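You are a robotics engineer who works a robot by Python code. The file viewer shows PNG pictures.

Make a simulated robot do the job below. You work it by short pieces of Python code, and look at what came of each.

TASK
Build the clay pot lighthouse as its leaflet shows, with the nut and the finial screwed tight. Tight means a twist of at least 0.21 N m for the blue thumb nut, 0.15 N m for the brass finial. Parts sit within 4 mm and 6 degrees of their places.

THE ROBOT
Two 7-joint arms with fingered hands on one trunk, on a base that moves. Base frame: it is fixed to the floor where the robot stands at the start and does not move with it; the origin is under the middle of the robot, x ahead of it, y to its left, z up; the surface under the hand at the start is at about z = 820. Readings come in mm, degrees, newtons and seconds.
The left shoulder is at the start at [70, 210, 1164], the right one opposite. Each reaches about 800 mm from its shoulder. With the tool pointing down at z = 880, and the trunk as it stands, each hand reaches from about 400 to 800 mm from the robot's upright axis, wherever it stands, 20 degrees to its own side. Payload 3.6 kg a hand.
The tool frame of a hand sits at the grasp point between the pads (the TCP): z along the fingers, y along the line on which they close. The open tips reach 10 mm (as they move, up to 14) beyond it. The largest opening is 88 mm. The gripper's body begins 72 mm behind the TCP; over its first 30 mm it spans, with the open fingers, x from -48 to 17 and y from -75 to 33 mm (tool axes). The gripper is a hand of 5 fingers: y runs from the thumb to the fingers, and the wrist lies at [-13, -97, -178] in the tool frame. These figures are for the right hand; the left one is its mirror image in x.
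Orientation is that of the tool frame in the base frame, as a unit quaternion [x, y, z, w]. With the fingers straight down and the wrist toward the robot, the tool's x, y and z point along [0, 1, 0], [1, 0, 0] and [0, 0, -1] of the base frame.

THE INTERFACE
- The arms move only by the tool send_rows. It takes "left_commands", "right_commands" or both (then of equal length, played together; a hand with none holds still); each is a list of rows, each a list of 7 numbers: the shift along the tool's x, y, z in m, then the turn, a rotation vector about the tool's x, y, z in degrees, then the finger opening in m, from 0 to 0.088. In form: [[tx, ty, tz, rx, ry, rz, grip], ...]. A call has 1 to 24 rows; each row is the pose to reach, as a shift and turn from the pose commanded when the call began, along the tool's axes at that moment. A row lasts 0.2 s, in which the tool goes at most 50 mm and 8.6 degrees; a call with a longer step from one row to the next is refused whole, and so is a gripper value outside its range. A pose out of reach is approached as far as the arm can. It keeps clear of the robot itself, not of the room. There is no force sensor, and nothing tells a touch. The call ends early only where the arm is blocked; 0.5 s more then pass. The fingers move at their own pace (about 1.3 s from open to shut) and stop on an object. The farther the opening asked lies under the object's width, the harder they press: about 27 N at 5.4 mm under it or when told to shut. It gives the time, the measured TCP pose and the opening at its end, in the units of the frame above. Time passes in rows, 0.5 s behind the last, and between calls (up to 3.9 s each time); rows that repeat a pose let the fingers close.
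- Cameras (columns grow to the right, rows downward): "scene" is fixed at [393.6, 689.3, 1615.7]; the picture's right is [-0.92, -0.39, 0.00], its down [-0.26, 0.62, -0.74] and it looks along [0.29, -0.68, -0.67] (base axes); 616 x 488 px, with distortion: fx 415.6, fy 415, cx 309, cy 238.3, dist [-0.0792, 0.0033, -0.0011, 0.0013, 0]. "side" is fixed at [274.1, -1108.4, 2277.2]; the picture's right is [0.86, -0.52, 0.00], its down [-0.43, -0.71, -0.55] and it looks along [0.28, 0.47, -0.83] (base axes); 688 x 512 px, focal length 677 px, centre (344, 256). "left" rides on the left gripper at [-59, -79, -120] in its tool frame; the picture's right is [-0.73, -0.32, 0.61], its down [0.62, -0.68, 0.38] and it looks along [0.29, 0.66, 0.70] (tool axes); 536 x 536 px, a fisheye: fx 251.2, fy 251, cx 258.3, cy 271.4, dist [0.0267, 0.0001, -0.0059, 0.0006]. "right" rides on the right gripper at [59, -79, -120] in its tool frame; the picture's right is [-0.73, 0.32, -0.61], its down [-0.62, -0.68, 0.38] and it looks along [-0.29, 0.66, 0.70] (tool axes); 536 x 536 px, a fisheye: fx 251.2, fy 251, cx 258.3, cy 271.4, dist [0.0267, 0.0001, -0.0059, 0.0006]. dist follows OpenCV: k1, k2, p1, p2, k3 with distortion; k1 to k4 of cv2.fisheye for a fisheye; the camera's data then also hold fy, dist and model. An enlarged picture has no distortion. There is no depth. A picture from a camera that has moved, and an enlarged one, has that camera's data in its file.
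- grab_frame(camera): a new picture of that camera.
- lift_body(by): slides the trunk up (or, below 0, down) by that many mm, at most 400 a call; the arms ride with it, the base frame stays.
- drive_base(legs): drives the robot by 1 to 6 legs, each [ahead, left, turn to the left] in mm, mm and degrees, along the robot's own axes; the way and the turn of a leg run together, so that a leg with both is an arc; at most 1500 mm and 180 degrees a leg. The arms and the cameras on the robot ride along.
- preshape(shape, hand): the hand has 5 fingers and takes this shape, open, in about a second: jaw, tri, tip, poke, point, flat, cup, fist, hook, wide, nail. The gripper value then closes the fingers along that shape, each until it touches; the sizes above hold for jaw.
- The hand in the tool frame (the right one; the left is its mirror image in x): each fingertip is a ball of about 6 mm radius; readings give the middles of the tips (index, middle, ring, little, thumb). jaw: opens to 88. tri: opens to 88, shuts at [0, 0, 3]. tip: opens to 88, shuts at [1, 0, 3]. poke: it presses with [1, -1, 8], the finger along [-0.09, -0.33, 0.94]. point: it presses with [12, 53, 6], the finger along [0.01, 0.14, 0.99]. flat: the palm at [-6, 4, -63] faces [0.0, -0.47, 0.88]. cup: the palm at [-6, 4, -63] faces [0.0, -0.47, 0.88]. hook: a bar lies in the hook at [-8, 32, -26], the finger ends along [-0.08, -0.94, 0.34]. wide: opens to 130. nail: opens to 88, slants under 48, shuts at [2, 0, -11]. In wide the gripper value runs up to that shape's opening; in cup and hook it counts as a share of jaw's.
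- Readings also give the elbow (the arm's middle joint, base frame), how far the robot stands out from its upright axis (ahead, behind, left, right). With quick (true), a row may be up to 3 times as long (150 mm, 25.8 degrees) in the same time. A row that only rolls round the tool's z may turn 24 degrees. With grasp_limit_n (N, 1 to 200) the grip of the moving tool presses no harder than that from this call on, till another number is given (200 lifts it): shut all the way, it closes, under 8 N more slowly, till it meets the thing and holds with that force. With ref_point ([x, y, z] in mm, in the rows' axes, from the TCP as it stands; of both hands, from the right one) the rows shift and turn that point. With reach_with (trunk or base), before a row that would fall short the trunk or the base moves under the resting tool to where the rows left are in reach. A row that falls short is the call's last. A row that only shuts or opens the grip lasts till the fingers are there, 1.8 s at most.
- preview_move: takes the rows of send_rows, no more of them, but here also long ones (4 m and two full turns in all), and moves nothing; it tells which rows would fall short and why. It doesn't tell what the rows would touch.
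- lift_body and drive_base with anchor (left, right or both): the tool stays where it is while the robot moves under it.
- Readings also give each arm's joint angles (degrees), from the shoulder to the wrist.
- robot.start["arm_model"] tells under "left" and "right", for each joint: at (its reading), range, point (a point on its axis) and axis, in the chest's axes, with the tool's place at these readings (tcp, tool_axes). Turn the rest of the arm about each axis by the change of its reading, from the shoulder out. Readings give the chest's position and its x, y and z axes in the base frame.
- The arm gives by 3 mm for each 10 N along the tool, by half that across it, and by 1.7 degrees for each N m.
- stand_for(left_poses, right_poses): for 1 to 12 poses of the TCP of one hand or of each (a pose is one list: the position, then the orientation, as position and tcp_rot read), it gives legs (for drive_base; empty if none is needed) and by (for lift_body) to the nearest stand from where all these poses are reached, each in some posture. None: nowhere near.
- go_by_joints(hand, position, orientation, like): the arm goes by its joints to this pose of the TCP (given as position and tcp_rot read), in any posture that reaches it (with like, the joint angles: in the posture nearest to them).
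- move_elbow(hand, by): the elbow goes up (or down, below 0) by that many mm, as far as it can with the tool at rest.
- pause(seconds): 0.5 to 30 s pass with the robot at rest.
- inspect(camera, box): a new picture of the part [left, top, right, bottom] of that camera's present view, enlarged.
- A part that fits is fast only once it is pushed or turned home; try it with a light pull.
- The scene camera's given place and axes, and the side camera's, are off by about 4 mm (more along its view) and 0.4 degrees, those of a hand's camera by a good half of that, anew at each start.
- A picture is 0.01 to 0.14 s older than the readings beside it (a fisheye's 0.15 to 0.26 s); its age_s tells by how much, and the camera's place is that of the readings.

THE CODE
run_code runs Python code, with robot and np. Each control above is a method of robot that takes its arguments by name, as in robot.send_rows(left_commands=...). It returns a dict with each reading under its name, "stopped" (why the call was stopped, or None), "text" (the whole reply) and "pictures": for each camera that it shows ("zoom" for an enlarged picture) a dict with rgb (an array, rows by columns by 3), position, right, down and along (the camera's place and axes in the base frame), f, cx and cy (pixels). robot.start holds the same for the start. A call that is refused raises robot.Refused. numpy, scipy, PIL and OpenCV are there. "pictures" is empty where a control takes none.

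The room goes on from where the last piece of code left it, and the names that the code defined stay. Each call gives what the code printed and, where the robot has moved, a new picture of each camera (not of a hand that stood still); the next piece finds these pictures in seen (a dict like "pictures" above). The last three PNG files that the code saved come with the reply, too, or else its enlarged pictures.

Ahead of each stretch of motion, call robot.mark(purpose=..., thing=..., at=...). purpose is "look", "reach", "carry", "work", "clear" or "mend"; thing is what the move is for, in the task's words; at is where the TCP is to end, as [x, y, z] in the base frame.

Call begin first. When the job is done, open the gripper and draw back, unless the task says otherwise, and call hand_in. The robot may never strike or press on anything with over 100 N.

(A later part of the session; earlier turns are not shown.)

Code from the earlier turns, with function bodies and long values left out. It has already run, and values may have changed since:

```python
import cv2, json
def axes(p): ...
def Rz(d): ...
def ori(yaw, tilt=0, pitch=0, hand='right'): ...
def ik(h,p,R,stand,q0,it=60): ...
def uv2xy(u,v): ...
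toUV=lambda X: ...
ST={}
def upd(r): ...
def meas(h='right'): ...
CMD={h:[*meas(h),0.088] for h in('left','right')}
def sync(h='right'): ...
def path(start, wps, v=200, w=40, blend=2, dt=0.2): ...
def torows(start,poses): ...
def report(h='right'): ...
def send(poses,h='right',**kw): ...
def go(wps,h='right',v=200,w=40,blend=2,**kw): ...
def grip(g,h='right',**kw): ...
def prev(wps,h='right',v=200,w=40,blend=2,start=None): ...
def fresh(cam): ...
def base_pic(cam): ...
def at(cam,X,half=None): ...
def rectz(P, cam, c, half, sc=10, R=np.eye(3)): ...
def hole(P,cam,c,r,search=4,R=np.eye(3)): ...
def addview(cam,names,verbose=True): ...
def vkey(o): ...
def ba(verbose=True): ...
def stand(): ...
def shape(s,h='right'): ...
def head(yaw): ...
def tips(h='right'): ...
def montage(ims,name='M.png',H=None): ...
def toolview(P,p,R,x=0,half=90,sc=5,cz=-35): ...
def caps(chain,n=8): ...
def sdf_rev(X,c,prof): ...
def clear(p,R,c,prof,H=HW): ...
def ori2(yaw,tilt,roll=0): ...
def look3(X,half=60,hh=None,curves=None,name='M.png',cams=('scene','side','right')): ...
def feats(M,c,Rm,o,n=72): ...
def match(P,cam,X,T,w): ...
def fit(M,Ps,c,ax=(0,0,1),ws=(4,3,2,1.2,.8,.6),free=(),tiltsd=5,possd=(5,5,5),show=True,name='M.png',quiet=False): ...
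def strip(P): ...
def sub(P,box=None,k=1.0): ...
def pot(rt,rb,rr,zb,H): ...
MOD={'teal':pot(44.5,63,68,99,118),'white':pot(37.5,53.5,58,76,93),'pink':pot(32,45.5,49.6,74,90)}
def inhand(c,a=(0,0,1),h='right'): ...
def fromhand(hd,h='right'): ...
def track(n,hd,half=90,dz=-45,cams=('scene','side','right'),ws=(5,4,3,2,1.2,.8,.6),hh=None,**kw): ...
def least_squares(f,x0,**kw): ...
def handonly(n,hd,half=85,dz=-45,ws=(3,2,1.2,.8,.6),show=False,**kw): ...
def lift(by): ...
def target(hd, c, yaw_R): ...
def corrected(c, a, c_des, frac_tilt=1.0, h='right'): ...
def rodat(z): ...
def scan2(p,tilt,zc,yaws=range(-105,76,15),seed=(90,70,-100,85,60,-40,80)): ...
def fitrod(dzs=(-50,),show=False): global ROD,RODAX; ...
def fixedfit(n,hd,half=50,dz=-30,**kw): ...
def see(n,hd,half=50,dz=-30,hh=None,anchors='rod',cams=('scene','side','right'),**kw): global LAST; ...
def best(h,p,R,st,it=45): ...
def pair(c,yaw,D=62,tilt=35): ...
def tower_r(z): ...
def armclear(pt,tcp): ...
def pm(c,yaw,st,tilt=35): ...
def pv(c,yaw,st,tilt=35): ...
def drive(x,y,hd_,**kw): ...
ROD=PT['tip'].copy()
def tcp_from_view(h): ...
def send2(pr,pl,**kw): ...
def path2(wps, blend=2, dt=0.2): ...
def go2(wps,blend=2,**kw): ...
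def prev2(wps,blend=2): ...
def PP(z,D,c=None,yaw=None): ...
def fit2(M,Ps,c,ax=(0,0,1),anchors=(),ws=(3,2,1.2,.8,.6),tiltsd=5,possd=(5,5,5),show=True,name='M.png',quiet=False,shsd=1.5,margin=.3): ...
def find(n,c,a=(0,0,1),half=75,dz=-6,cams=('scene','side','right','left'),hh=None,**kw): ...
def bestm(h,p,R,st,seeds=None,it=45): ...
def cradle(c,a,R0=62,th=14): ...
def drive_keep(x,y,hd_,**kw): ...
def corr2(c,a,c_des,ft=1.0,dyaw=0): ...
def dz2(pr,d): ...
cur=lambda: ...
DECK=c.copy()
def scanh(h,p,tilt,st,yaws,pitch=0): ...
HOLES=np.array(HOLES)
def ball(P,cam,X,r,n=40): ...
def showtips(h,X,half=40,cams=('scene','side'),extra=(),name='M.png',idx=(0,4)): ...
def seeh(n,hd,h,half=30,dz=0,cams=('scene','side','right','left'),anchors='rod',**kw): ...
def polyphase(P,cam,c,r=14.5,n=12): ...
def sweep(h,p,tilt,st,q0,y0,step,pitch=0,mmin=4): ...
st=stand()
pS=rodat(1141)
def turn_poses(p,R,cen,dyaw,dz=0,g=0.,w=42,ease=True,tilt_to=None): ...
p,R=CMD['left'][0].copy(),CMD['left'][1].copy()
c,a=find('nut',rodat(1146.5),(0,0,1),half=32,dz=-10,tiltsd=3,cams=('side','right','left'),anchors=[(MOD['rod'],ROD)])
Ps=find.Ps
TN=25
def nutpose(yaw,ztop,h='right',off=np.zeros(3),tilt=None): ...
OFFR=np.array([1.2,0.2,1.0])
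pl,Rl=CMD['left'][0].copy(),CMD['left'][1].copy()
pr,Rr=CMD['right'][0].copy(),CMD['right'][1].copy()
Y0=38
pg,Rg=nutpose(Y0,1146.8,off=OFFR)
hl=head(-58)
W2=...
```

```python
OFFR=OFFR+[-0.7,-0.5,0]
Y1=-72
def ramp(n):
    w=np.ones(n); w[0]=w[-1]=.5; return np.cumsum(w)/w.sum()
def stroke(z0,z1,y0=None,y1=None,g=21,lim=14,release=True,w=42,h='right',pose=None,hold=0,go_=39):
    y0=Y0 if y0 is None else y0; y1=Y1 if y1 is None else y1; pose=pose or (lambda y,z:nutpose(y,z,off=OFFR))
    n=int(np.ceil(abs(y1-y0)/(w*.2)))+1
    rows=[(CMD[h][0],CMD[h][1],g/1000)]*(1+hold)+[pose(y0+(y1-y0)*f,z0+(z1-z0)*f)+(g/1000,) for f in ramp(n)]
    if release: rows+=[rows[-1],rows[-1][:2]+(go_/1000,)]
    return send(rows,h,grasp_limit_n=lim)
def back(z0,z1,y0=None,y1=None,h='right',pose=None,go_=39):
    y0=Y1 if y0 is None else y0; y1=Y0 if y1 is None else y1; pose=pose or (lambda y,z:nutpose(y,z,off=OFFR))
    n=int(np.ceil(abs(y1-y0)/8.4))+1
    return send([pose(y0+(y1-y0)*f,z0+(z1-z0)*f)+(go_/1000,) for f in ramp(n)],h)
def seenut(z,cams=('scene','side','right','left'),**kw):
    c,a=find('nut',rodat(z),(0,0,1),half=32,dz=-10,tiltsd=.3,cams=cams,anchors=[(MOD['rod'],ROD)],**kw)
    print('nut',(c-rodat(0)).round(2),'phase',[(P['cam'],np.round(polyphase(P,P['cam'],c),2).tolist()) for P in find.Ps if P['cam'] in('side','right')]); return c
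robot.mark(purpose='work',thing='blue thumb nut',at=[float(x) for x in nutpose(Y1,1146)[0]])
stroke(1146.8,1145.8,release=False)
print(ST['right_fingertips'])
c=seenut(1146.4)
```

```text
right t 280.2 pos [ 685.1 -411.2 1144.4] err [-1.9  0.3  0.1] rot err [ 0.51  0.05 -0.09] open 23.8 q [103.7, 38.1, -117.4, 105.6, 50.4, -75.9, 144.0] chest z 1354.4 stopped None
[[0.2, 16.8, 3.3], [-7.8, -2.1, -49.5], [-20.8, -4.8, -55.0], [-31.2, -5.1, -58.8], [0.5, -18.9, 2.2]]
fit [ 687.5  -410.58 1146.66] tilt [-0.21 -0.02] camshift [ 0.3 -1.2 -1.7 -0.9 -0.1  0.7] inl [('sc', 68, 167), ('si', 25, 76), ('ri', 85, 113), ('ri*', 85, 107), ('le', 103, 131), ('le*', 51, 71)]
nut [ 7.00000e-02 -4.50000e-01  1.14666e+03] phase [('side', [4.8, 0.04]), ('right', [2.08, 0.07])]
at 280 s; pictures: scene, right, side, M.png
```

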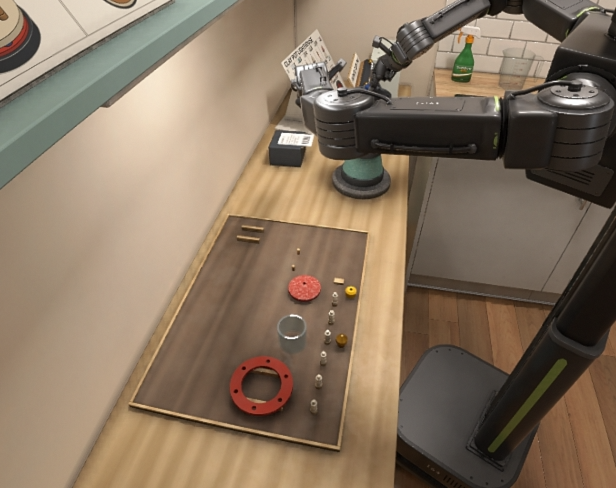

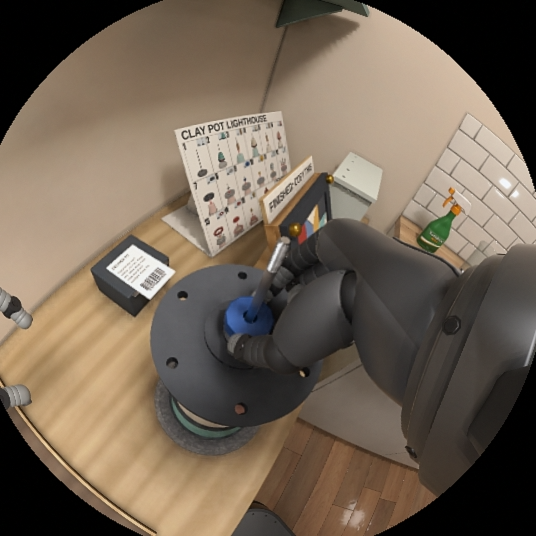

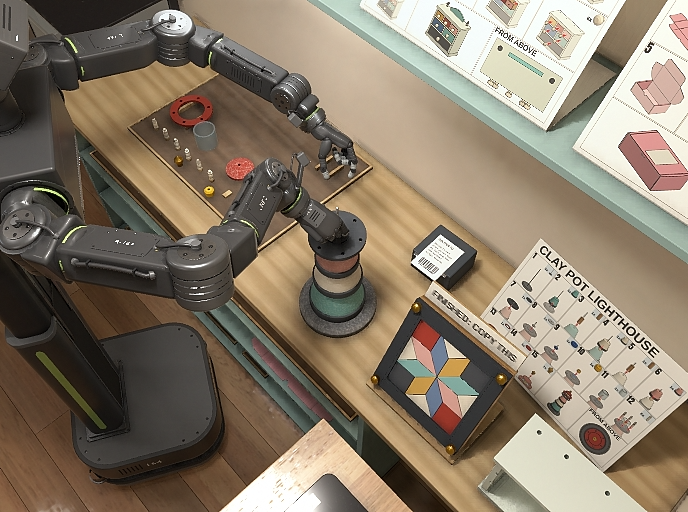

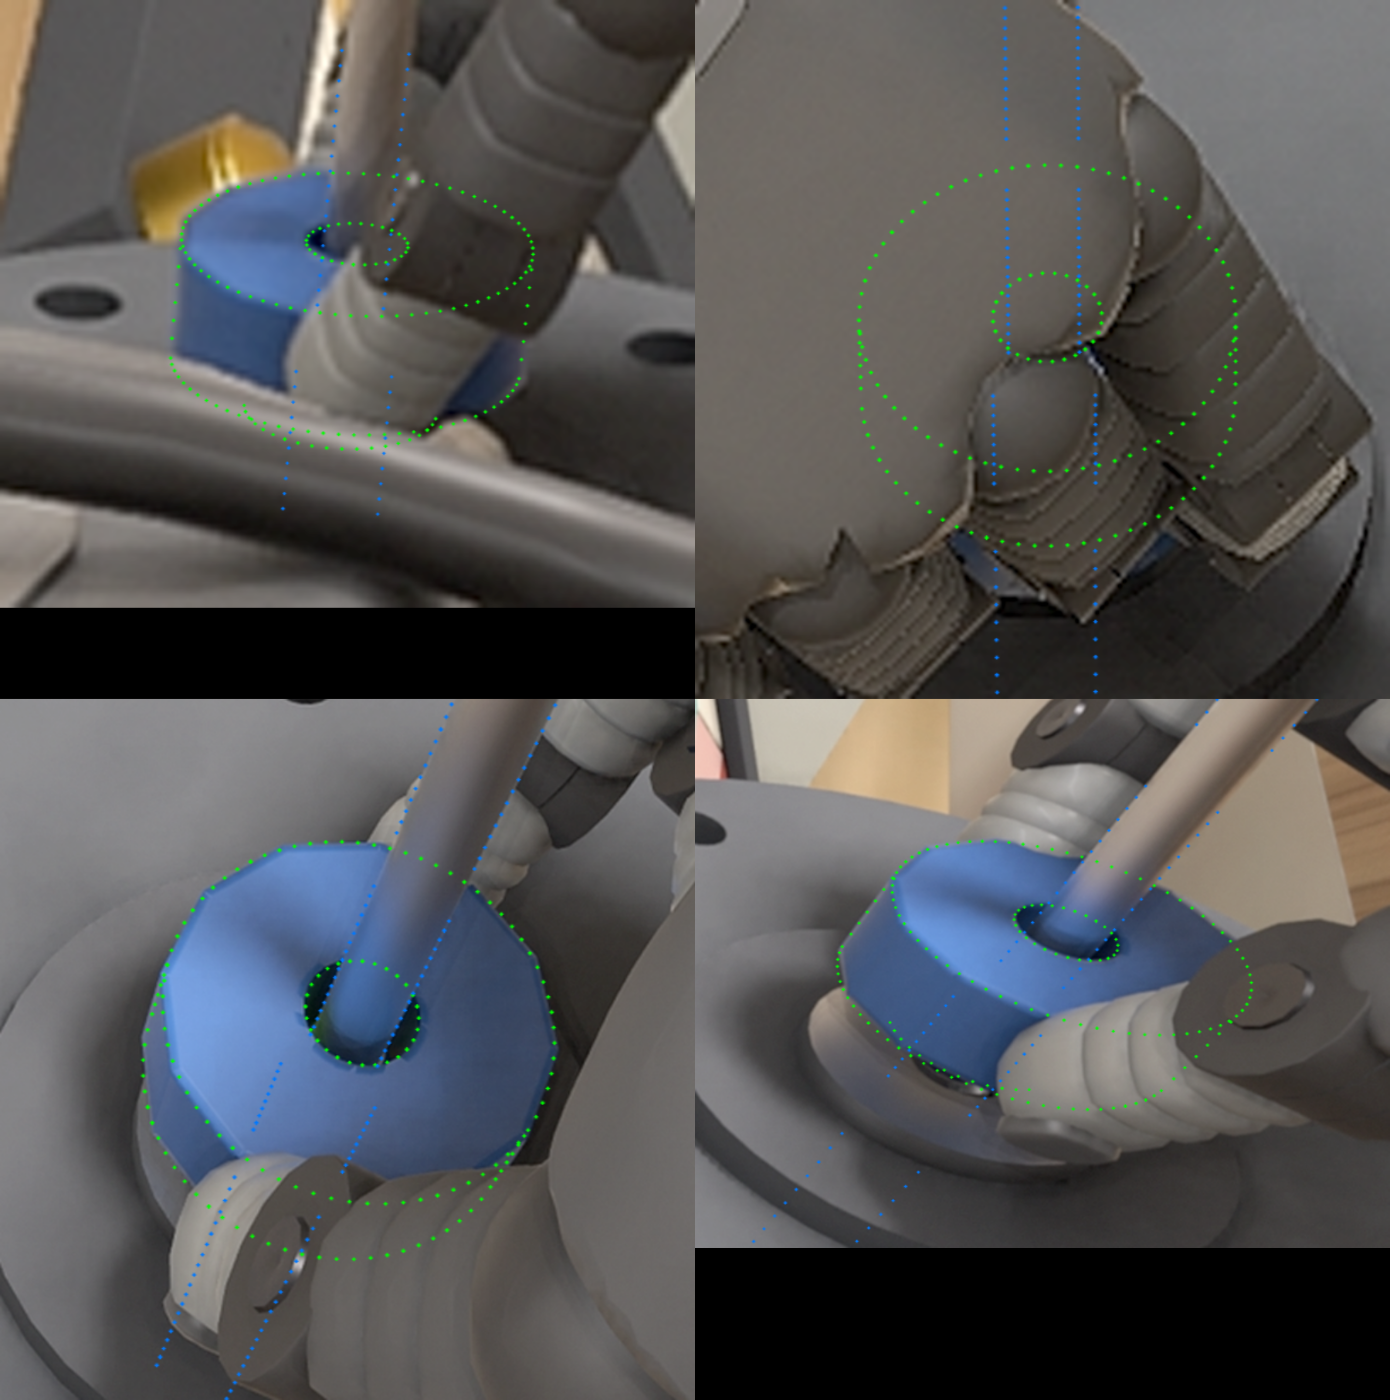

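```python
NP=[]
def snap(tag):
    Ps=[at(cam,rodat(1137),28) for cam in('left','scene')]; NP.append((tag,Ps)); return Ps
grip(39); back(1145.8,1146.2); snap(0)
for k in range(2):
    z=1146.2-.4*k
    stroke(z,z-.9); back(z-.9,z-.4); snap(k+1)
def nutz(Ps,z=1146):
    out=[]
    P=Ps[0]; cw,_,_=fit(MOD['washer'],[P],rodat(1128.5),possd=(3,3,.01),tiltsd=.01,ws=(2,1.2,.8,.6),show=False,quiet=True)
    cn_,_,_=fit(MOD['nut'],[P],[cw[0]+.5,cw[1]-.45,z],possd=(.005,.005,5),tiltsd=.01,ws=(2,1.2,.8,.6),show=False,quiet=True)
    return cw.round(2),cn_.round(2)
for t,Ps in NP: print(t,nutz(Ps))
montage([Ps[0]['rgb'] for t,Ps in NP],H=600)
```

```text
right t 281.6 pos [ 684.8 -410.  1143.2] err [-2.2  1.5 -1.1] rot err [ 0.49  0.16 -0.08] open 39.2 q [103.7, 38.0, -117.4, 105.5, 50.6, -75.8, 143.9] chest z 1354.4 stopped None
right t 285.0 pos [ 688.  -411.2 1143.2] err [-1.2 -0.3 -1.5] rot err [0.46 0.1  0.03] open 39.1 q [86.1, 38.8, -94.2, 58.5, 133.3, -65.7, -36.7] chest z 1357.6 stopped None
right t 290.4 pos [ 684.8 -410.4 1143.3] err [-2.2  1.1 -0.5] rot err [ 0.44 -0.08 -0.22] open 39.0 q [103.6, 38.0, -117.3, 105.5, 50.5, -76.0, 144.0] chest z 1354.9 stopped None
right t 294.0 pos [ 687.2 -410.7 1142.3] err [-2.   0.2 -2. ] rot err [ 0.55  0.08 -0.14] open 39.0 q [85.1, 39.0, -92.6, 58.7, 132.1, -65.9, -36.4] chest z 1359.0 stopped None
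right t 299.4 pos [ 685.2 -409.8 1143.4] err [-1.8  1.7 -0. ] rot err [ 0.33  0.04 -0.37] open 38.9 q [103.7, 37.9, -117.5, 105.4, 50.7, -75.9, 144.2] chest z 1354.8 stopped None
right t 303.0 pos [ 686.9 -411.3 1144.4] err [-2.3 -0.4  0.5] rot err [ 0.55  0.08 -0.14] open 39.1 q [86.7, 38.9, -95.2, 58.7, 134.1, -65.5, -36.9] chest z 1355.3 stopped None
0 (array([ 687.43, -408.78, 1128.5 ]), array([ 687.93, -409.23, 1146.72]))
1 (array([ 687.8 , -407.97, 1128.5 ]), array([ 688.3 , -408.42, 1146.44]))
2 (array([ 687.81, -408.02, 1128.5 ]), array([ 688.31, -408.47, 1146.04]))
at 303 s; pictures: scene, right, side, M.png
```

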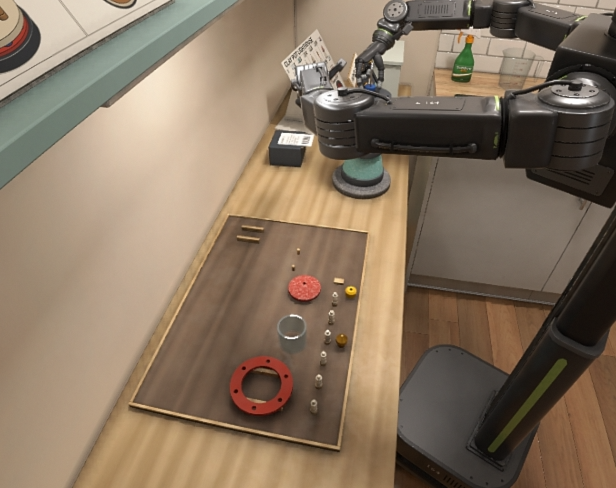

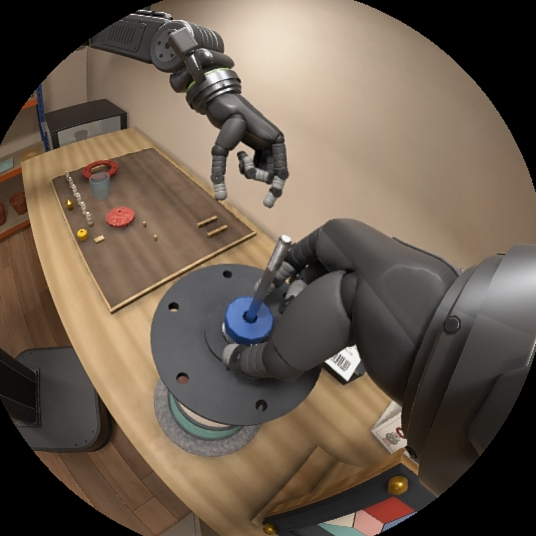

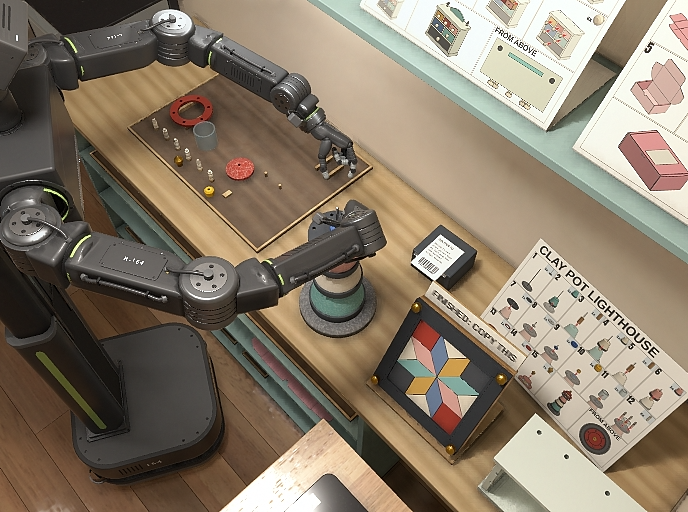

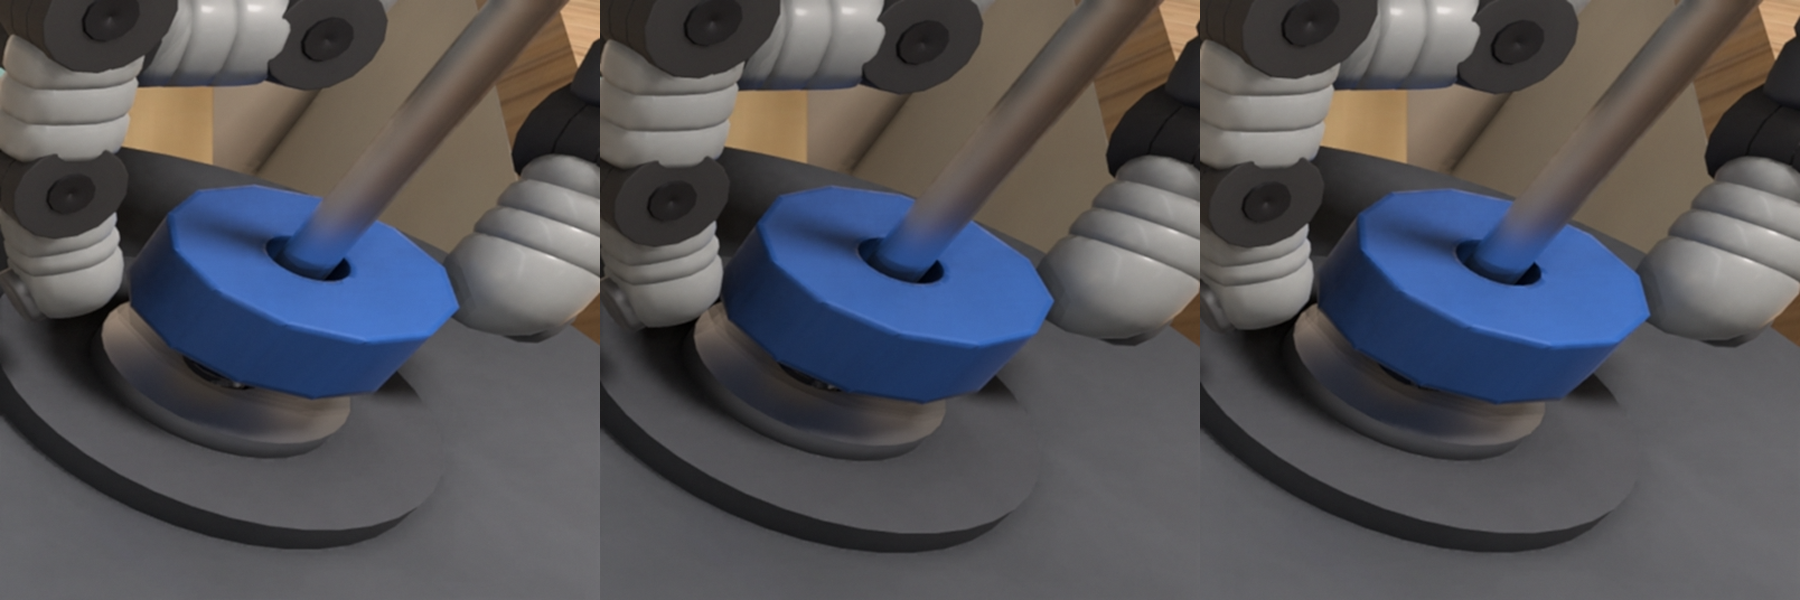

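```python
def nut_in_tool(z):
    P=at('right',rodat(z-5),28); c_,_,_=fit(MOD['nut'],[P],rodat(z),possd=(3,3,3),tiltsd=.01,ws=(2,1.2,.8,.6),show=False,quiet=True)
    M=axes(P); return (c_-[0,0,5]-P['position'])@M.T,polyphase(P,'right',c_)
def camvec_to_tool(v,h='right'):
    s=1 if h=='right' else -1
    A_=np.array([[-0.73,0.32*s,-0.61*s],[-0.62*s,-0.68,0.38],[-0.29*s,0.66,0.70]]); U,_,Vt=np.linalg.svd(A_); return np.array([59*s,-79,-120])+v@(U@Vt)
v,ph=nut_in_tool(1145.7); print(camvec_to_tool(v).round(1),ph)
def npose(y,z): return nutpose(y,z,off=np.array([1.6,np.interp(y,[-72,38],[-1.1,0.0]),1.2]))
z=1145.7
for k in range(6):
    stroke(z,z-.8,pose=npose); z-=.375; back(z-.4,z,pose=npose); Ps=snap(k+3); v,ph=nut_in_tool(z)
    print('   ',k+3,round(z,2),nutz(Ps,z+.3)[1],camvec_to_tool(v).round(1),np.round(ph,2))
montage([Ps[0]['rgb'] for t,Ps in NP[-3:]],H=600)
```

```text
[ 0.5 -0.7  2.8] (np.float64(1.7381303512405522), np.float64(0.07310898089102841))
right t 308.8 pos [ 685.8 -412.7 1142. ] err [-2.3 -0.4 -1.6] rot err [ 0.44 -0.08 -0.22] open 39.3 q [103.7, 37.9, -117.7, 105.1, 50.5, -75.6, 144.0] chest z 1354.8 stopped None
right t 312.4 pos [ 688.7 -410.2 1143.6] err [-1.6  0.4 -0.5] rot err [ 0.54  0.23 -0.48] open 39.4 q [85.2, 38.6, -92.6, 58.1, 132.1, -66.2, -36.1] chest z 1356.8 stopped None
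    3 1145.33 [ 688.41 -408.34 1145.68] [ 0.4 -1.2  3.7] [9.68 0.08]
right t 318.0 pos [ 686.4 -411.7 1143.5] err [-1.7  0.6  0.2] rot err [ 0.37  0.16 -0.12] open 39.2 q [103.6, 37.7, -117.8, 105.0, 50.7, -75.5, 144.0] chest z 1357.5 stopped None
right t 321.5 pos [ 689.5 -411.3 1143.4] err [-0.8 -0.7 -0.3] rot err [ 0.36  0.05 -0.33] open 39.5 q [86.5, 38.6, -95.0, 58.4, 133.9, -65.5, -36.6] chest z 1356.0 stopped None
    4 1144.95 [ 688.82 -407.99 1145.38] [ 0.9 -1.2  3.3] [3.48 0.08]
right t 327.3 pos [ 685.2 -412.1 1141.7] err [-2.9  0.2 -1.2] rot err [ 0.41  0.06 -0.24] open 39.1 q [104.3, 37.7, -118.4, 105.2, 51.0, -75.2, 144.3] chest z 1353.3 stopped None
right t 330.8 pos [ 690.3 -410.1 1142.6] err [-0.   0.5 -0.7] rot err [ 0.72  0.12 -0.05] open 38.0 q [85.8, 38.5, -93.7, 58.0, 133.1, -66.0, -36.9] chest z 1356.3 stopped None
    5 1144.58 [ 688.55 -408.07 1145.06] [ 0.8 -0.7  3.2] [11.43  0.09]
right t 336.4 pos [ 686.5 -411.5 1142.1] err [-1.6  0.8 -0.4] rot err [ 0.42  0.03 -0.22] open 38.7 q [103.9, 37.7, -118.0, 105.2, 50.7, -75.5, 144.2] chest z 1354.9 stopped None
right t 340.0 pos [ 688.  -409.9 1142.9] err [-2.3  0.7 -0. ] rot err [0.51 0.2  0.04] open 38.7 q [85.3, 38.5, -93.3, 58.0, 132.7, -66.0, -36.9] chest z 1359.1 stopped None
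    6 1144.2 [ 688.49 -408.13 1144.71] [ 0.1 -1.3  2.7] [1.64 0.08]
right t 345.6 pos [ 685.3 -411.9 1140.8] err [-2.8  0.4 -1.3] rot err [ 0.3   0.04 -0.26] open 38.8 q [102.8, 38.0, -116.8, 105.1, 50.0, -76.2, 143.6] chest z 1355.7 stopped None
right t 349.1 pos [ 688.6 -410.4 1141.2] err [-1.7  0.2 -1.4] rot err [ 0.34  0.16 -0.05] open 38.8 q [85.3, 38.4, -93.4, 58.0, 132.6, -65.9, -36.8] chest z 1359.3 stopped None
    7 1143.83 [ 688.73 -408.02 1144.3 ] [ 0.5 -1.   3.2] [13.14  0.09]
right t 354.9 pos [ 686.4 -411.2 1140.7] err [-1.7  1.1 -1.1] rot err [ 0.33 -0.09 -0.25] open 39.4 q [102.6, 37.7, -117.5, 104.8, 49.7, -75.6, 144.5] chest z 1358.9 stopped None
right t 358.6 pos [ 688.7 -410.4 1141.1] err [-1.6  0.2 -1.1] rot err [ 0.41  0.15 -0.32] open 39.4 q [85.9, 38.5, -94.4, 58.2, 133.3, -65.4, -36.8] chest z 1357.3 stopped None
    8 1143.45 [ 688.81 -408.25 1143.96] [ 0.2 -1.4  2.5] [0.58 0.07]
at 359 s; pictures: scene, side, M.png
```

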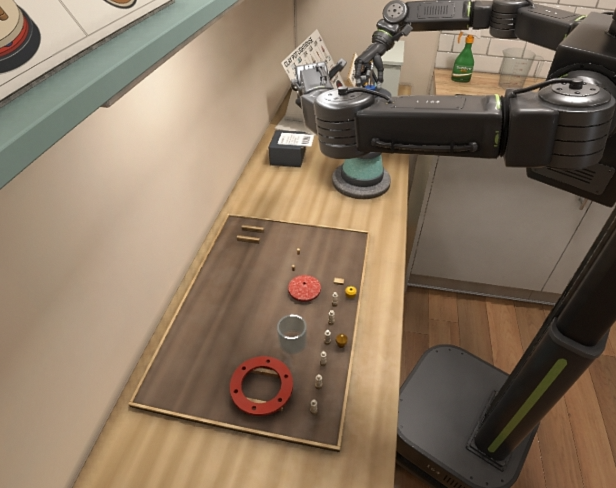

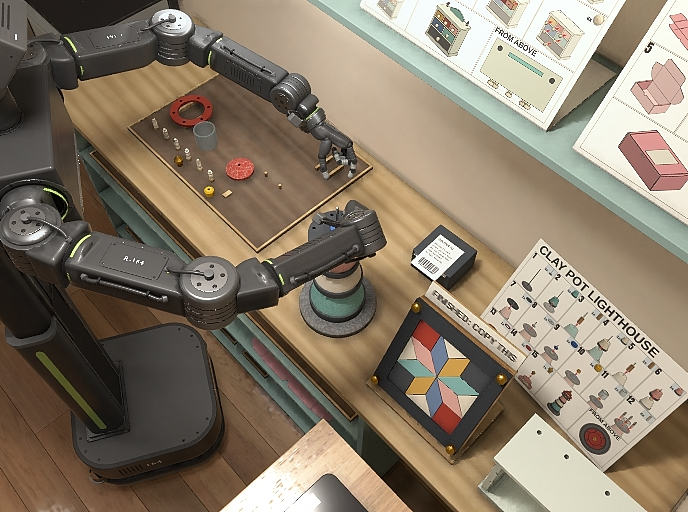

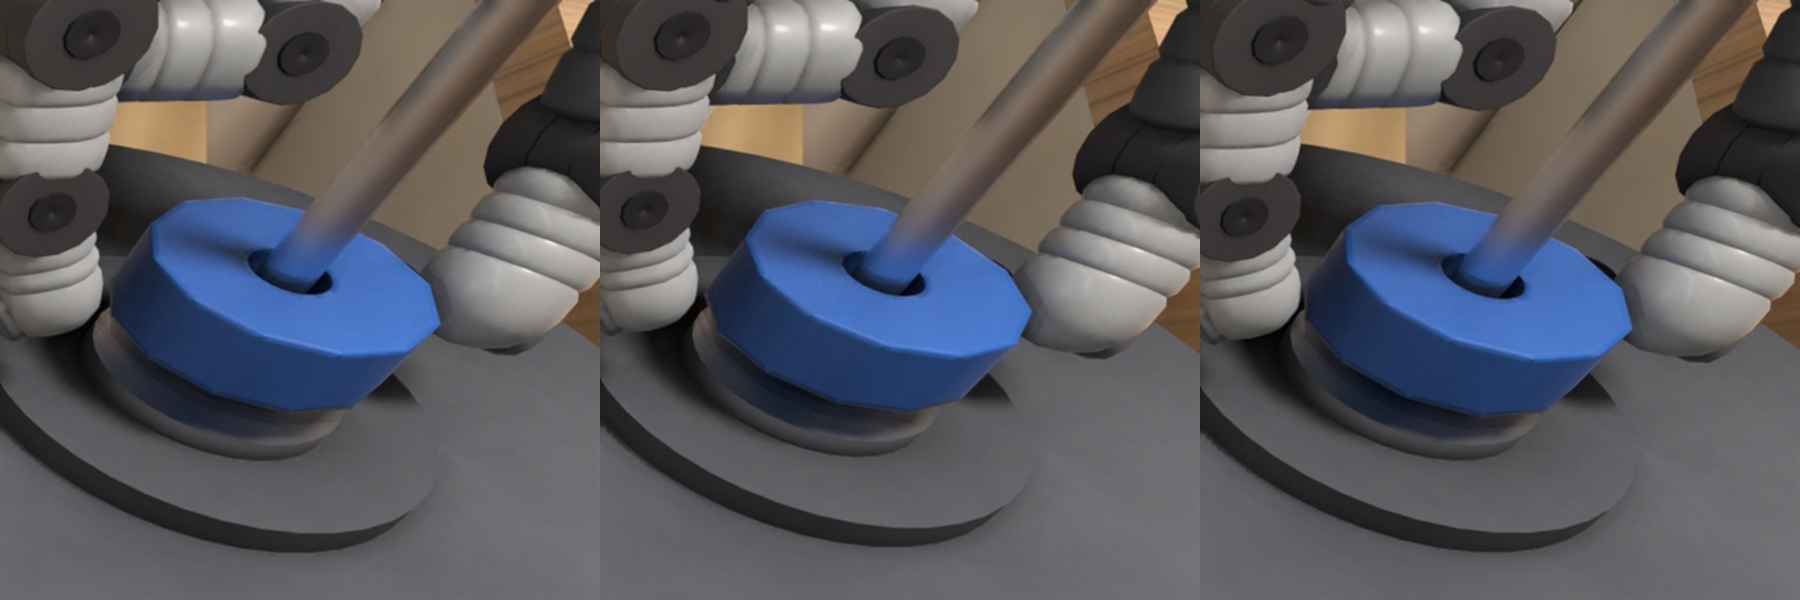

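```python
RI=[]
def rim(z,tag=''):
    P=at('right',rodat(z-5),22); c_,_,_=fit(MOD['nut'],[P],rodat(z),possd=(3,3,3),tiltsd=.01,ws=(2,1.2,.8,.6),show=False,quiet=True)
    im=rectz(P,'right',c_,18,16)[::-1].copy(); ph=polyphase(P,'right',c_)[0]; cv2.putText(im,'%s %.1f'%(tag,ph),(10,30),0,1,(255,255,0),2); RI.append(im); return ph
rim(z,'start')
for k in range(2):
    stroke(z,z-.8,pose=npose,release=False); z-=.36; print('   tips',ST['right_fingertips'][0],ST['right_fingertips'][4],'phase',rim(z,'end%d'%k))
    if k==1: break
    grip(39); back(z-.4,z,pose=npose); Ps=snap(k+9); print('   ',round(z,2),nutz(Ps,z+.3)[1],rim(z,'start'))
Ps=snap(10); print(nutz(Ps,z+.3)[1])
montage(RI[-4:],H=470)
```

```text
right t 363.0 pos [ 685.4 -411.8 1141.6] err [-2.7  0.5  0.2] rot err [ 0.33 -0.09 -0.25] open 22.5 q [102.7, 38.0, -116.8, 105.1, 49.8, -76.2, 143.9] chest z 1356.2 stopped None
   tips [-0.4, 17.2, 3.4] [-0.4, -19.8, 2.9] phase 8.57076133285751
right t 364.6 pos [ 685.7 -412.6 1140.7] err [-2.4 -0.3 -0.7] rot err [ 0.29  0.15 -0.26] open 38.4 q [102.7, 38.0, -116.8, 105.1, 49.9, -76.2, 143.7] chest z 1356.2 stopped None
right t 368.1 pos [ 688.1 -410.5 1140.1] err [-2.2  0.1 -1.7] rot err [ 0.39  0.26 -0.04] open 38.4 q [86.3, 38.4, -95.0, 57.9, 134.1, -65.7, -37.2] chest z 1355.4 stopped None
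    1143.09 [ 688.53 -408.3  1143.6 ] 11.347049560675138
right t 372.5 pos [ 685.3 -410.9 1140.3] err [-2.8  1.4 -0.7] rot err [ 0.32 -0.21 -0.14] open 23.6 q [102.9, 38.0, -117.2, 105.2, 49.8, -75.9, 144.1] chest z 1355.0 stopped None
   tips [-0.2, 16.9, 2.5] [-1.0, -19.0, 1.9] phase -8.91380979729143
[ 688.69 -408.9  1143.  ]
at 372 s; pictures: scene, right, side, M.png
```

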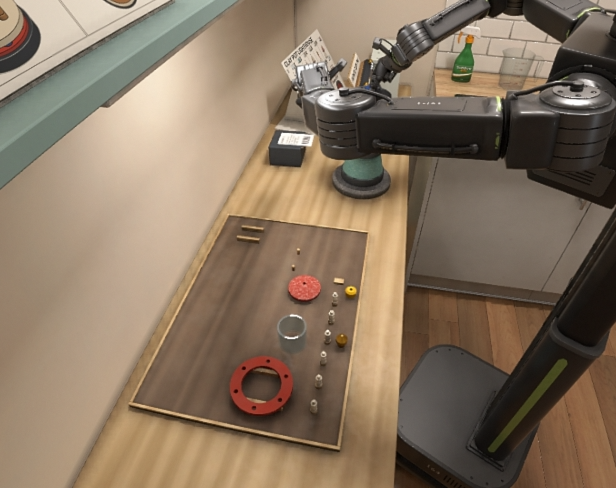

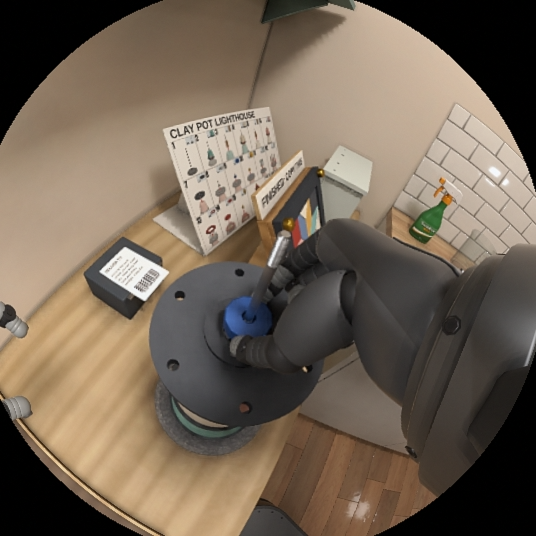

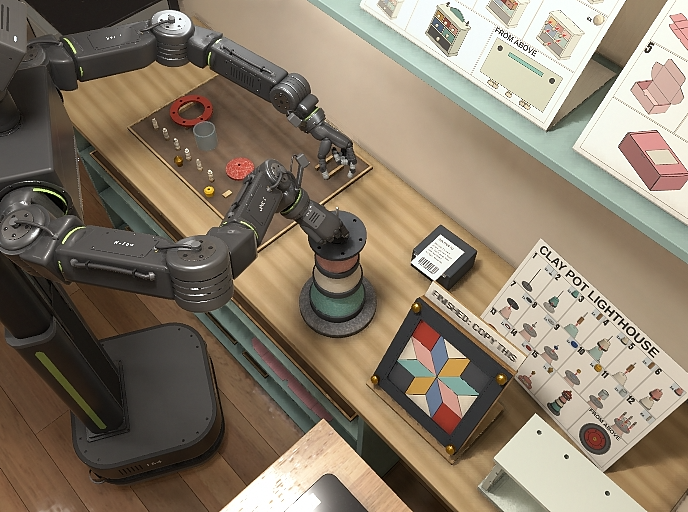

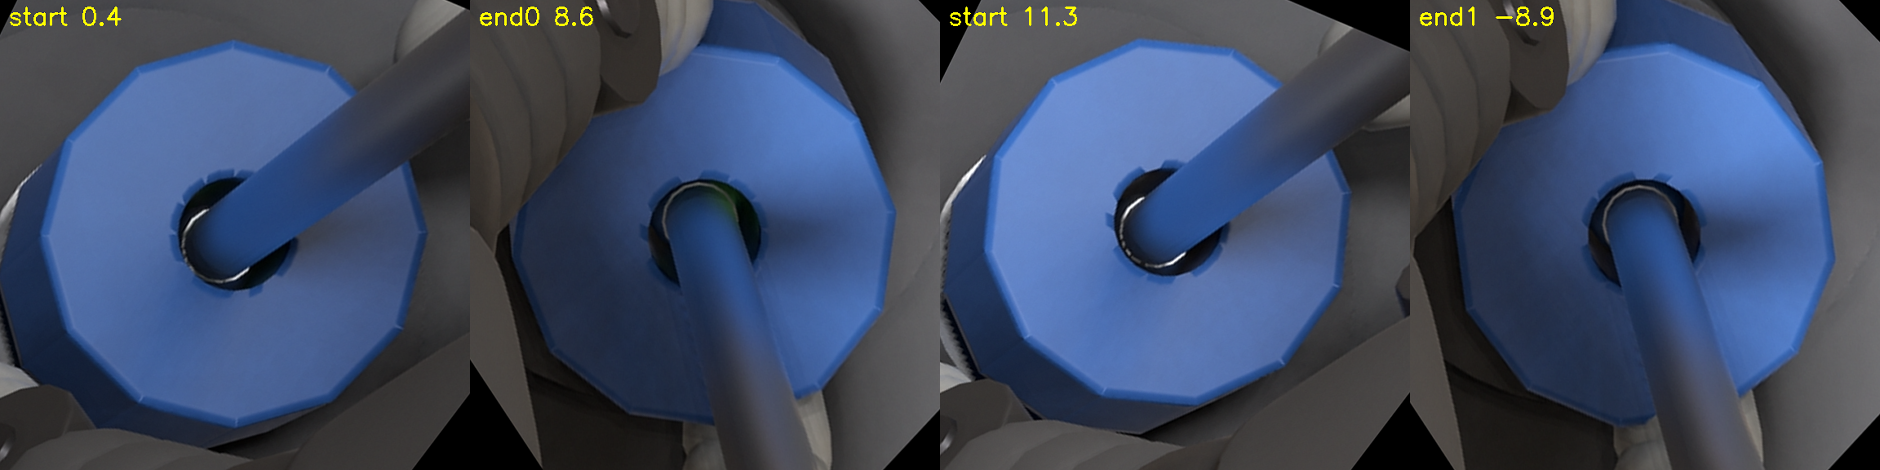

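```python
def deckaz(cam='left'):
    P=at(cam,rodat(1121),75); out=[]
    cd,_,_=fit(MOD['deck'],[P],DECK,possd=(3,3,.01),tiltsd=.01,ws=(3,2,1.2,.8,.6),show=False,quiet=True)
    for k in range(6):
        uv,X,r_,e=hole(P,cam,HOLES[k]+cd-DECK,3.8,search=6); d=X-cd
        if e<.12 and abs(r_-3.8)<.3: out.append(round((np.degrees(np.arctan2(d[1],d[0]))-60*k+180)%360-180,1))
    return out
print(deckaz())
grip(39); back(z-.4,z,pose=npose); Ps=snap(11); print('   ',round(z,2),nutz(Ps,z+.3)[1],rim(z,'start'))
stroke(z,z-.6,pose=npose,release=False); print('   tips',ST['right_fingertips'][0],ST['right_fingertips'][4],'phase',rim(z-.3,'end'))
print(deckaz()); Ps=snap(12); print(nutz(Ps,z)[1])
montage(RI[-2:]+[Ps[0]['rgb']],H=600)
```

```text
[np.float64(12.4), np.float64(12.1), np.float64(11.8), np.float64(12.0), np.float64(12.4)]
right t 374.1 pos [ 687.3 -412.2 1140.1] err [-0.8  0.1 -0.9] rot err [ 0.2   0.14 -0.39] open 39.7 q [102.8, 37.8, -116.9, 104.8, 50.2, -76.3, 143.8] chest z 1353.7 stopped None
right t 377.6 pos [ 689.8 -410.8 1139.6] err [-0.5 -0.2 -1.9] rot err [ 0.33  0.19 -0.2 ] open 39.7 q [84.6, 38.2, -92.8, 57.6, 132.1, -65.9, -37.0] chest z 1362.4 stopped None
    1142.73 [ 688.78 -411.95 1140.11] -8.59079460874953
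right t 382.7 pos [ 685.3 -412.5 1138.9] err [-2.8 -0.2 -2. ] rot err [ 0.33 -0.09 -0.25] open 24.3 q [100.5, 38.1, -115.8, 104.6, 48.3, -76.3, 143.9] chest z 1364.1 stopped None
   tips [-0.2, 17.2, 2.7] [0.2, -18.6, 1.3] phase 3.917669833489725
[np.float64(12.2), np.float64(12.2), np.float64(12.1), np.float64(12.1), np.float64(12.1)]
[ 688.32 -409.98 1142.6 ]
at 383 s; pictures: scene, side, M.png
```

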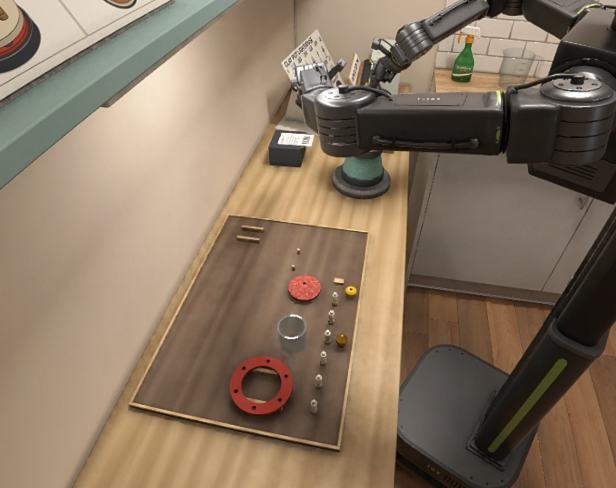

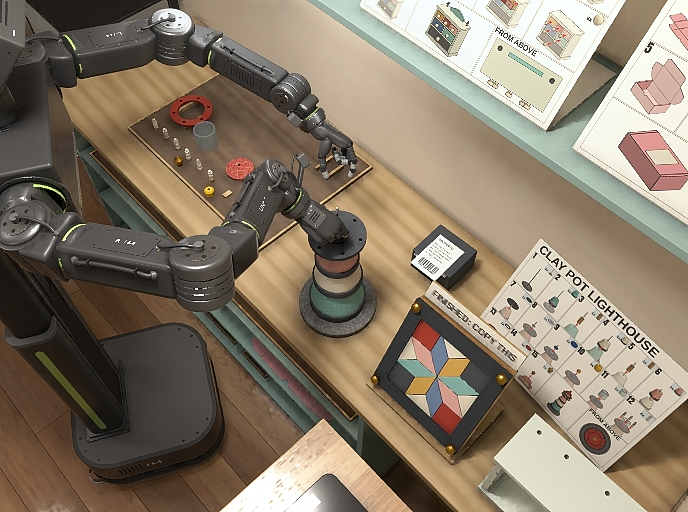

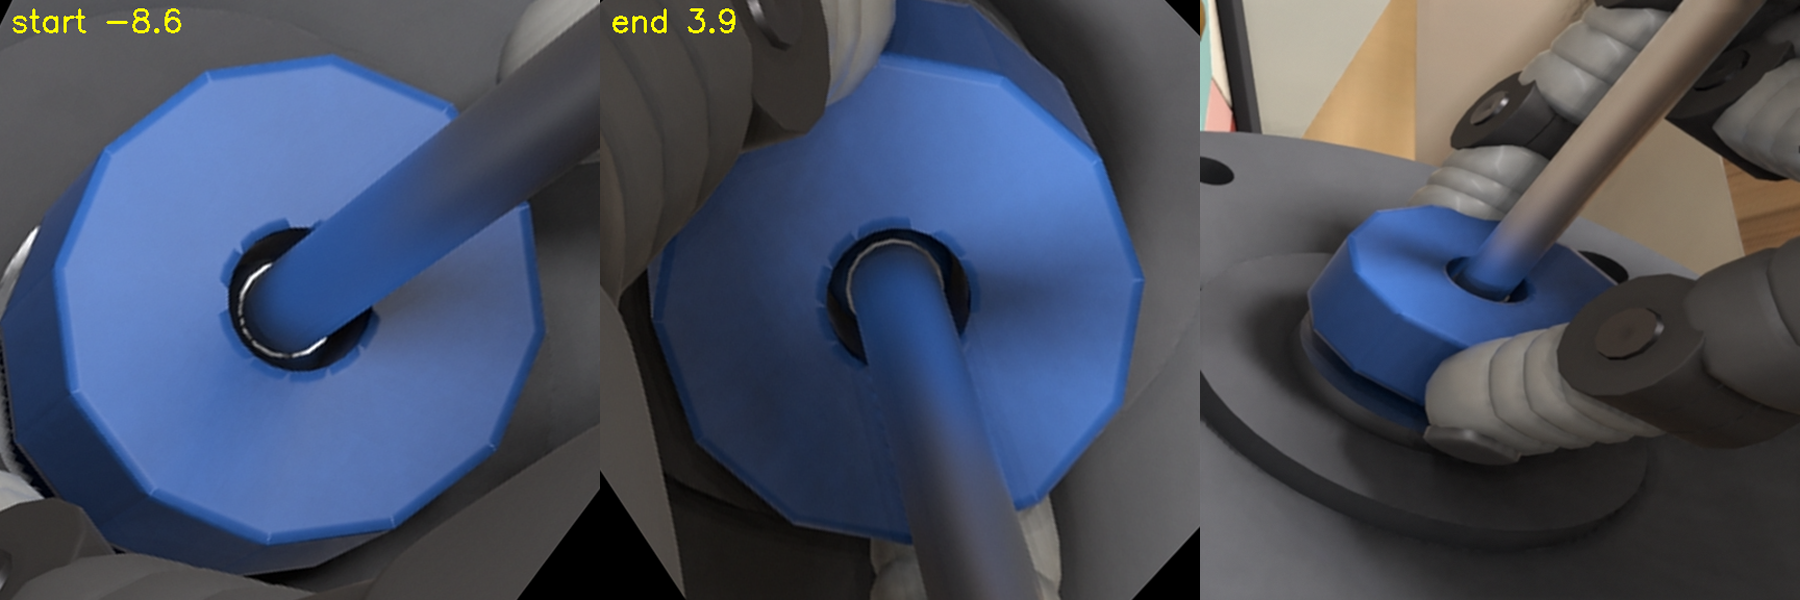

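```python
z=1142.6
grip(39); back(z-.4,z,pose=npose); print('   ',rim(z,'start'))
stroke(z,z-.5,pose=npose,release=False); print('   tips',ST['right_fingertips'][0],ST['right_fingertips'][4],'phase',rim(z-.3,'end'))
print(np.round(deckaz(),1)); Ps=snap(13); print(nutz(Ps,z)[1])
montage(RI[-2:]+[Ps[0]['rgb']],H=600)
```

```text
right t 384.7 pos [ 687.  -412.8 1138.8] err [-1.1 -0.5 -2.1] rot err [ 0.44  0.06 -0.35] open 39.7 q [100.4, 38.2, -115.8, 104.5, 48.2, -76.2, 143.9] chest z 1364.1 stopped None
right t 388.3 pos [ 689.2 -410.3 1140.6] err [-1.1  0.3 -0.7] rot err [ 0.51  0.1  -0.34] open 39.5 q [83.6, 38.5, -91.6, 57.8, 131.2, -65.7, -36.8] chest z 1365.7 stopped None
    5.572215923644873
right t 392.8 pos [ 683.8 -411.3 1140.1] err [-4.3  1.  -0.7] rot err [ 0.24 -0.59 -0.05] open 23.9 q [101.6, 38.0, -116.8, 105.0, 48.4, -75.9, 144.5] chest z 1360.8 stopped None
   tips [-0.1, 16.9, 2.8] [-2.1, -18.6, 1.9] phase -8.332617320754128
[12.  12.  12.  11.9 11.9]
[ 687.13 -411.51 1140.84]
at 393 s; pictures: scene, side, M.png
```

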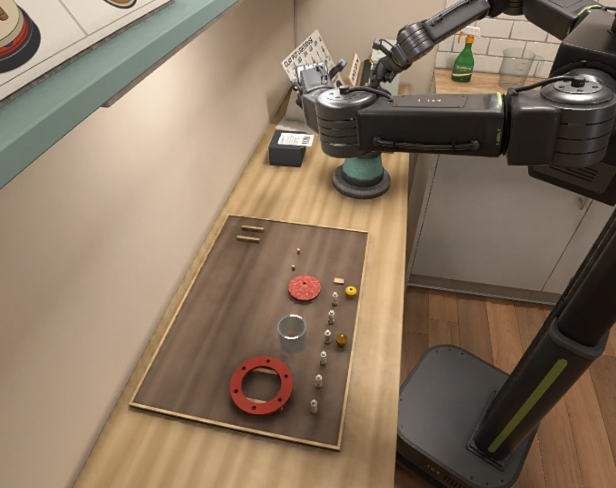

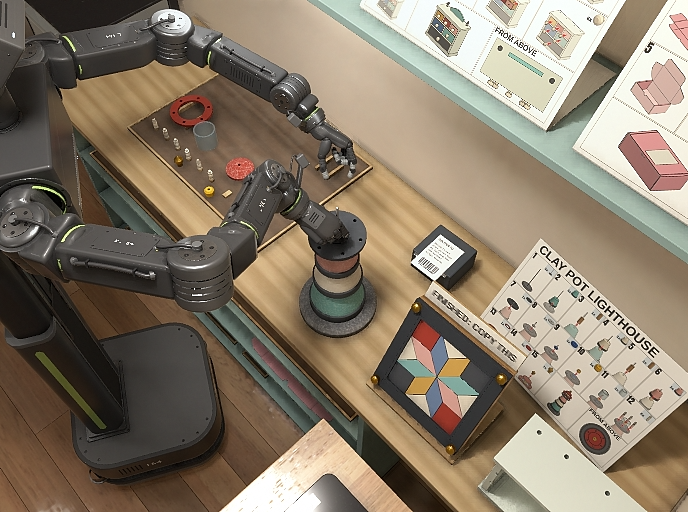

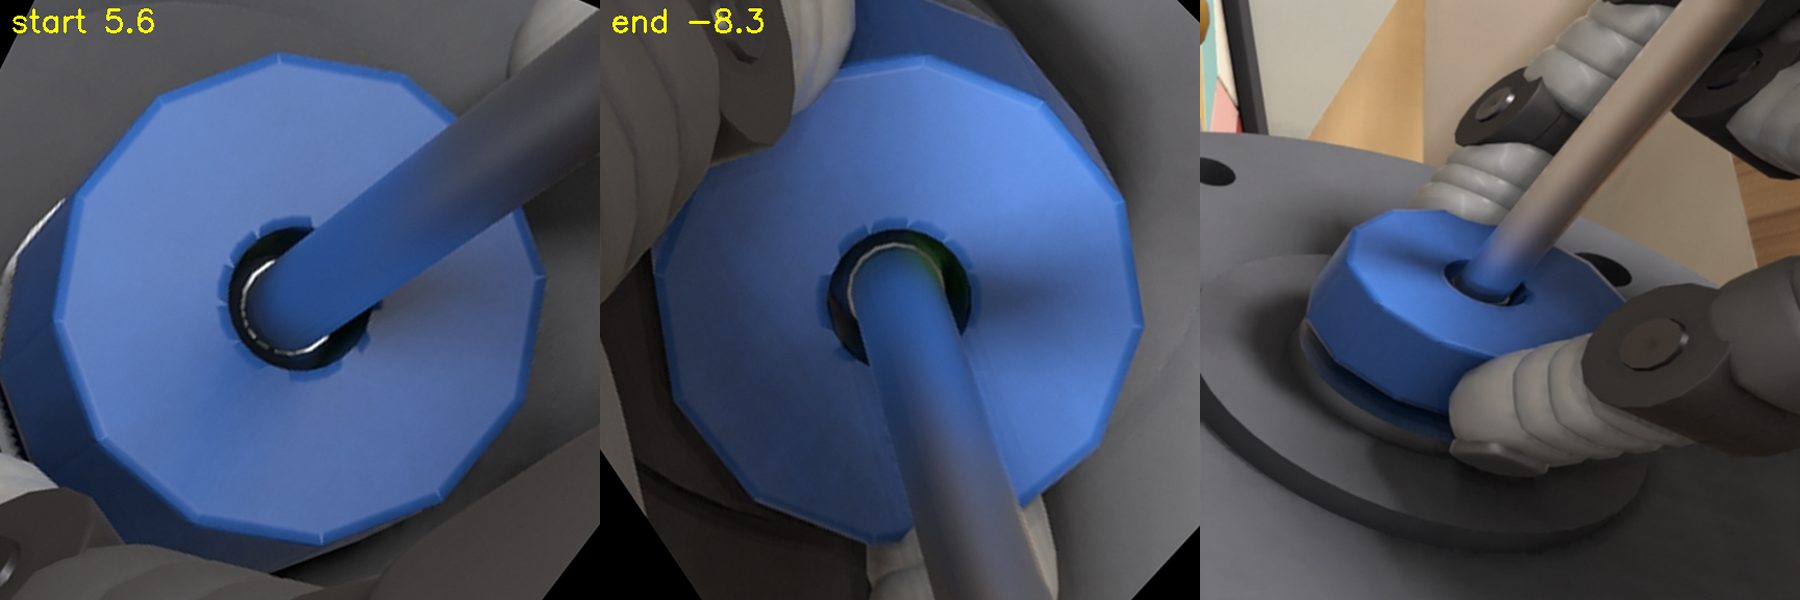

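```python
z=1142.4
grip(39); back(z-.3,z,y1=37,pose=npose); print('   ',rim(z,'start'))
def info(tag):
    print('   tips',ST['right_fingertips'][0],ST['right_fingertips'][4],'phase',round(rim(z,tag),1),'deck',np.round(deckaz(),1))
send([(CMD['right'][0],CMD['right'][1],0.)]*3,grasp_limit_n=200); info('grip')
def turn(y0,y1,w=20):
    n=int(np.ceil(abs(y1-y0)/(w*.2)))+1
    send([npose(y0+(y1-y0)*f,z)+(0.,) for f in ramp(n)])
turn(37,7); info('y7')
montage(RI[-3:],H=600)
```

```text
right t 394.3 pos [ 686.8 -412.  1138. ] err [-1.3  0.3 -2.8] rot err [ 0.33 -0.09 -0.25] open 40.1 q [101.5, 37.9, -116.7, 104.8, 48.8, -76.0, 144.3] chest z 1361.1 stopped None
right t 397.7 pos [ 687.9 -410.8 1139.3] err [-2.4 -0.1 -1.8] rot err [ 0.46  0.08 -0.12] open 40.0 q [84.3, 39.0, -92.4, 58.9, 131.6, -64.8, -35.9] chest z 1361.2 stopped None
    -6.897705609942694
right t 399.6 pos [ 687.5 -411.1 1138.9] err [-2.8 -0.4 -2.2] rot err [ 0.55  0.06 -0.3 ] open 22.2 q [84.2, 39.0, -92.4, 58.9, 131.6, -64.8, -35.8] chest z 1361.2 stopped None
   tips [0.0, 17.5, 3.5] [-0.4, -17.5, 1.4] phase -6.2 deck [11.9 11.9 11.6 11.6 12.1]
right t 401.8 pos [ 687.7 -410.5 1139.3] err [-2.2  1.  -1.8] rot err [ 0.53  0.   -0.12] open 21.8 q [94.5, 49.8, -108.8, 84.1, 117.1, -34.6, 6.1] chest z 1362.4 stopped None
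   tips [0.9, 16.7, 2.7] [-0.4, -17.5, 1.4] phase -2.8 deck [11.8 11.8 11.6 11.5 11.6]
at 402 s; pictures: scene, right, side, M.png
```

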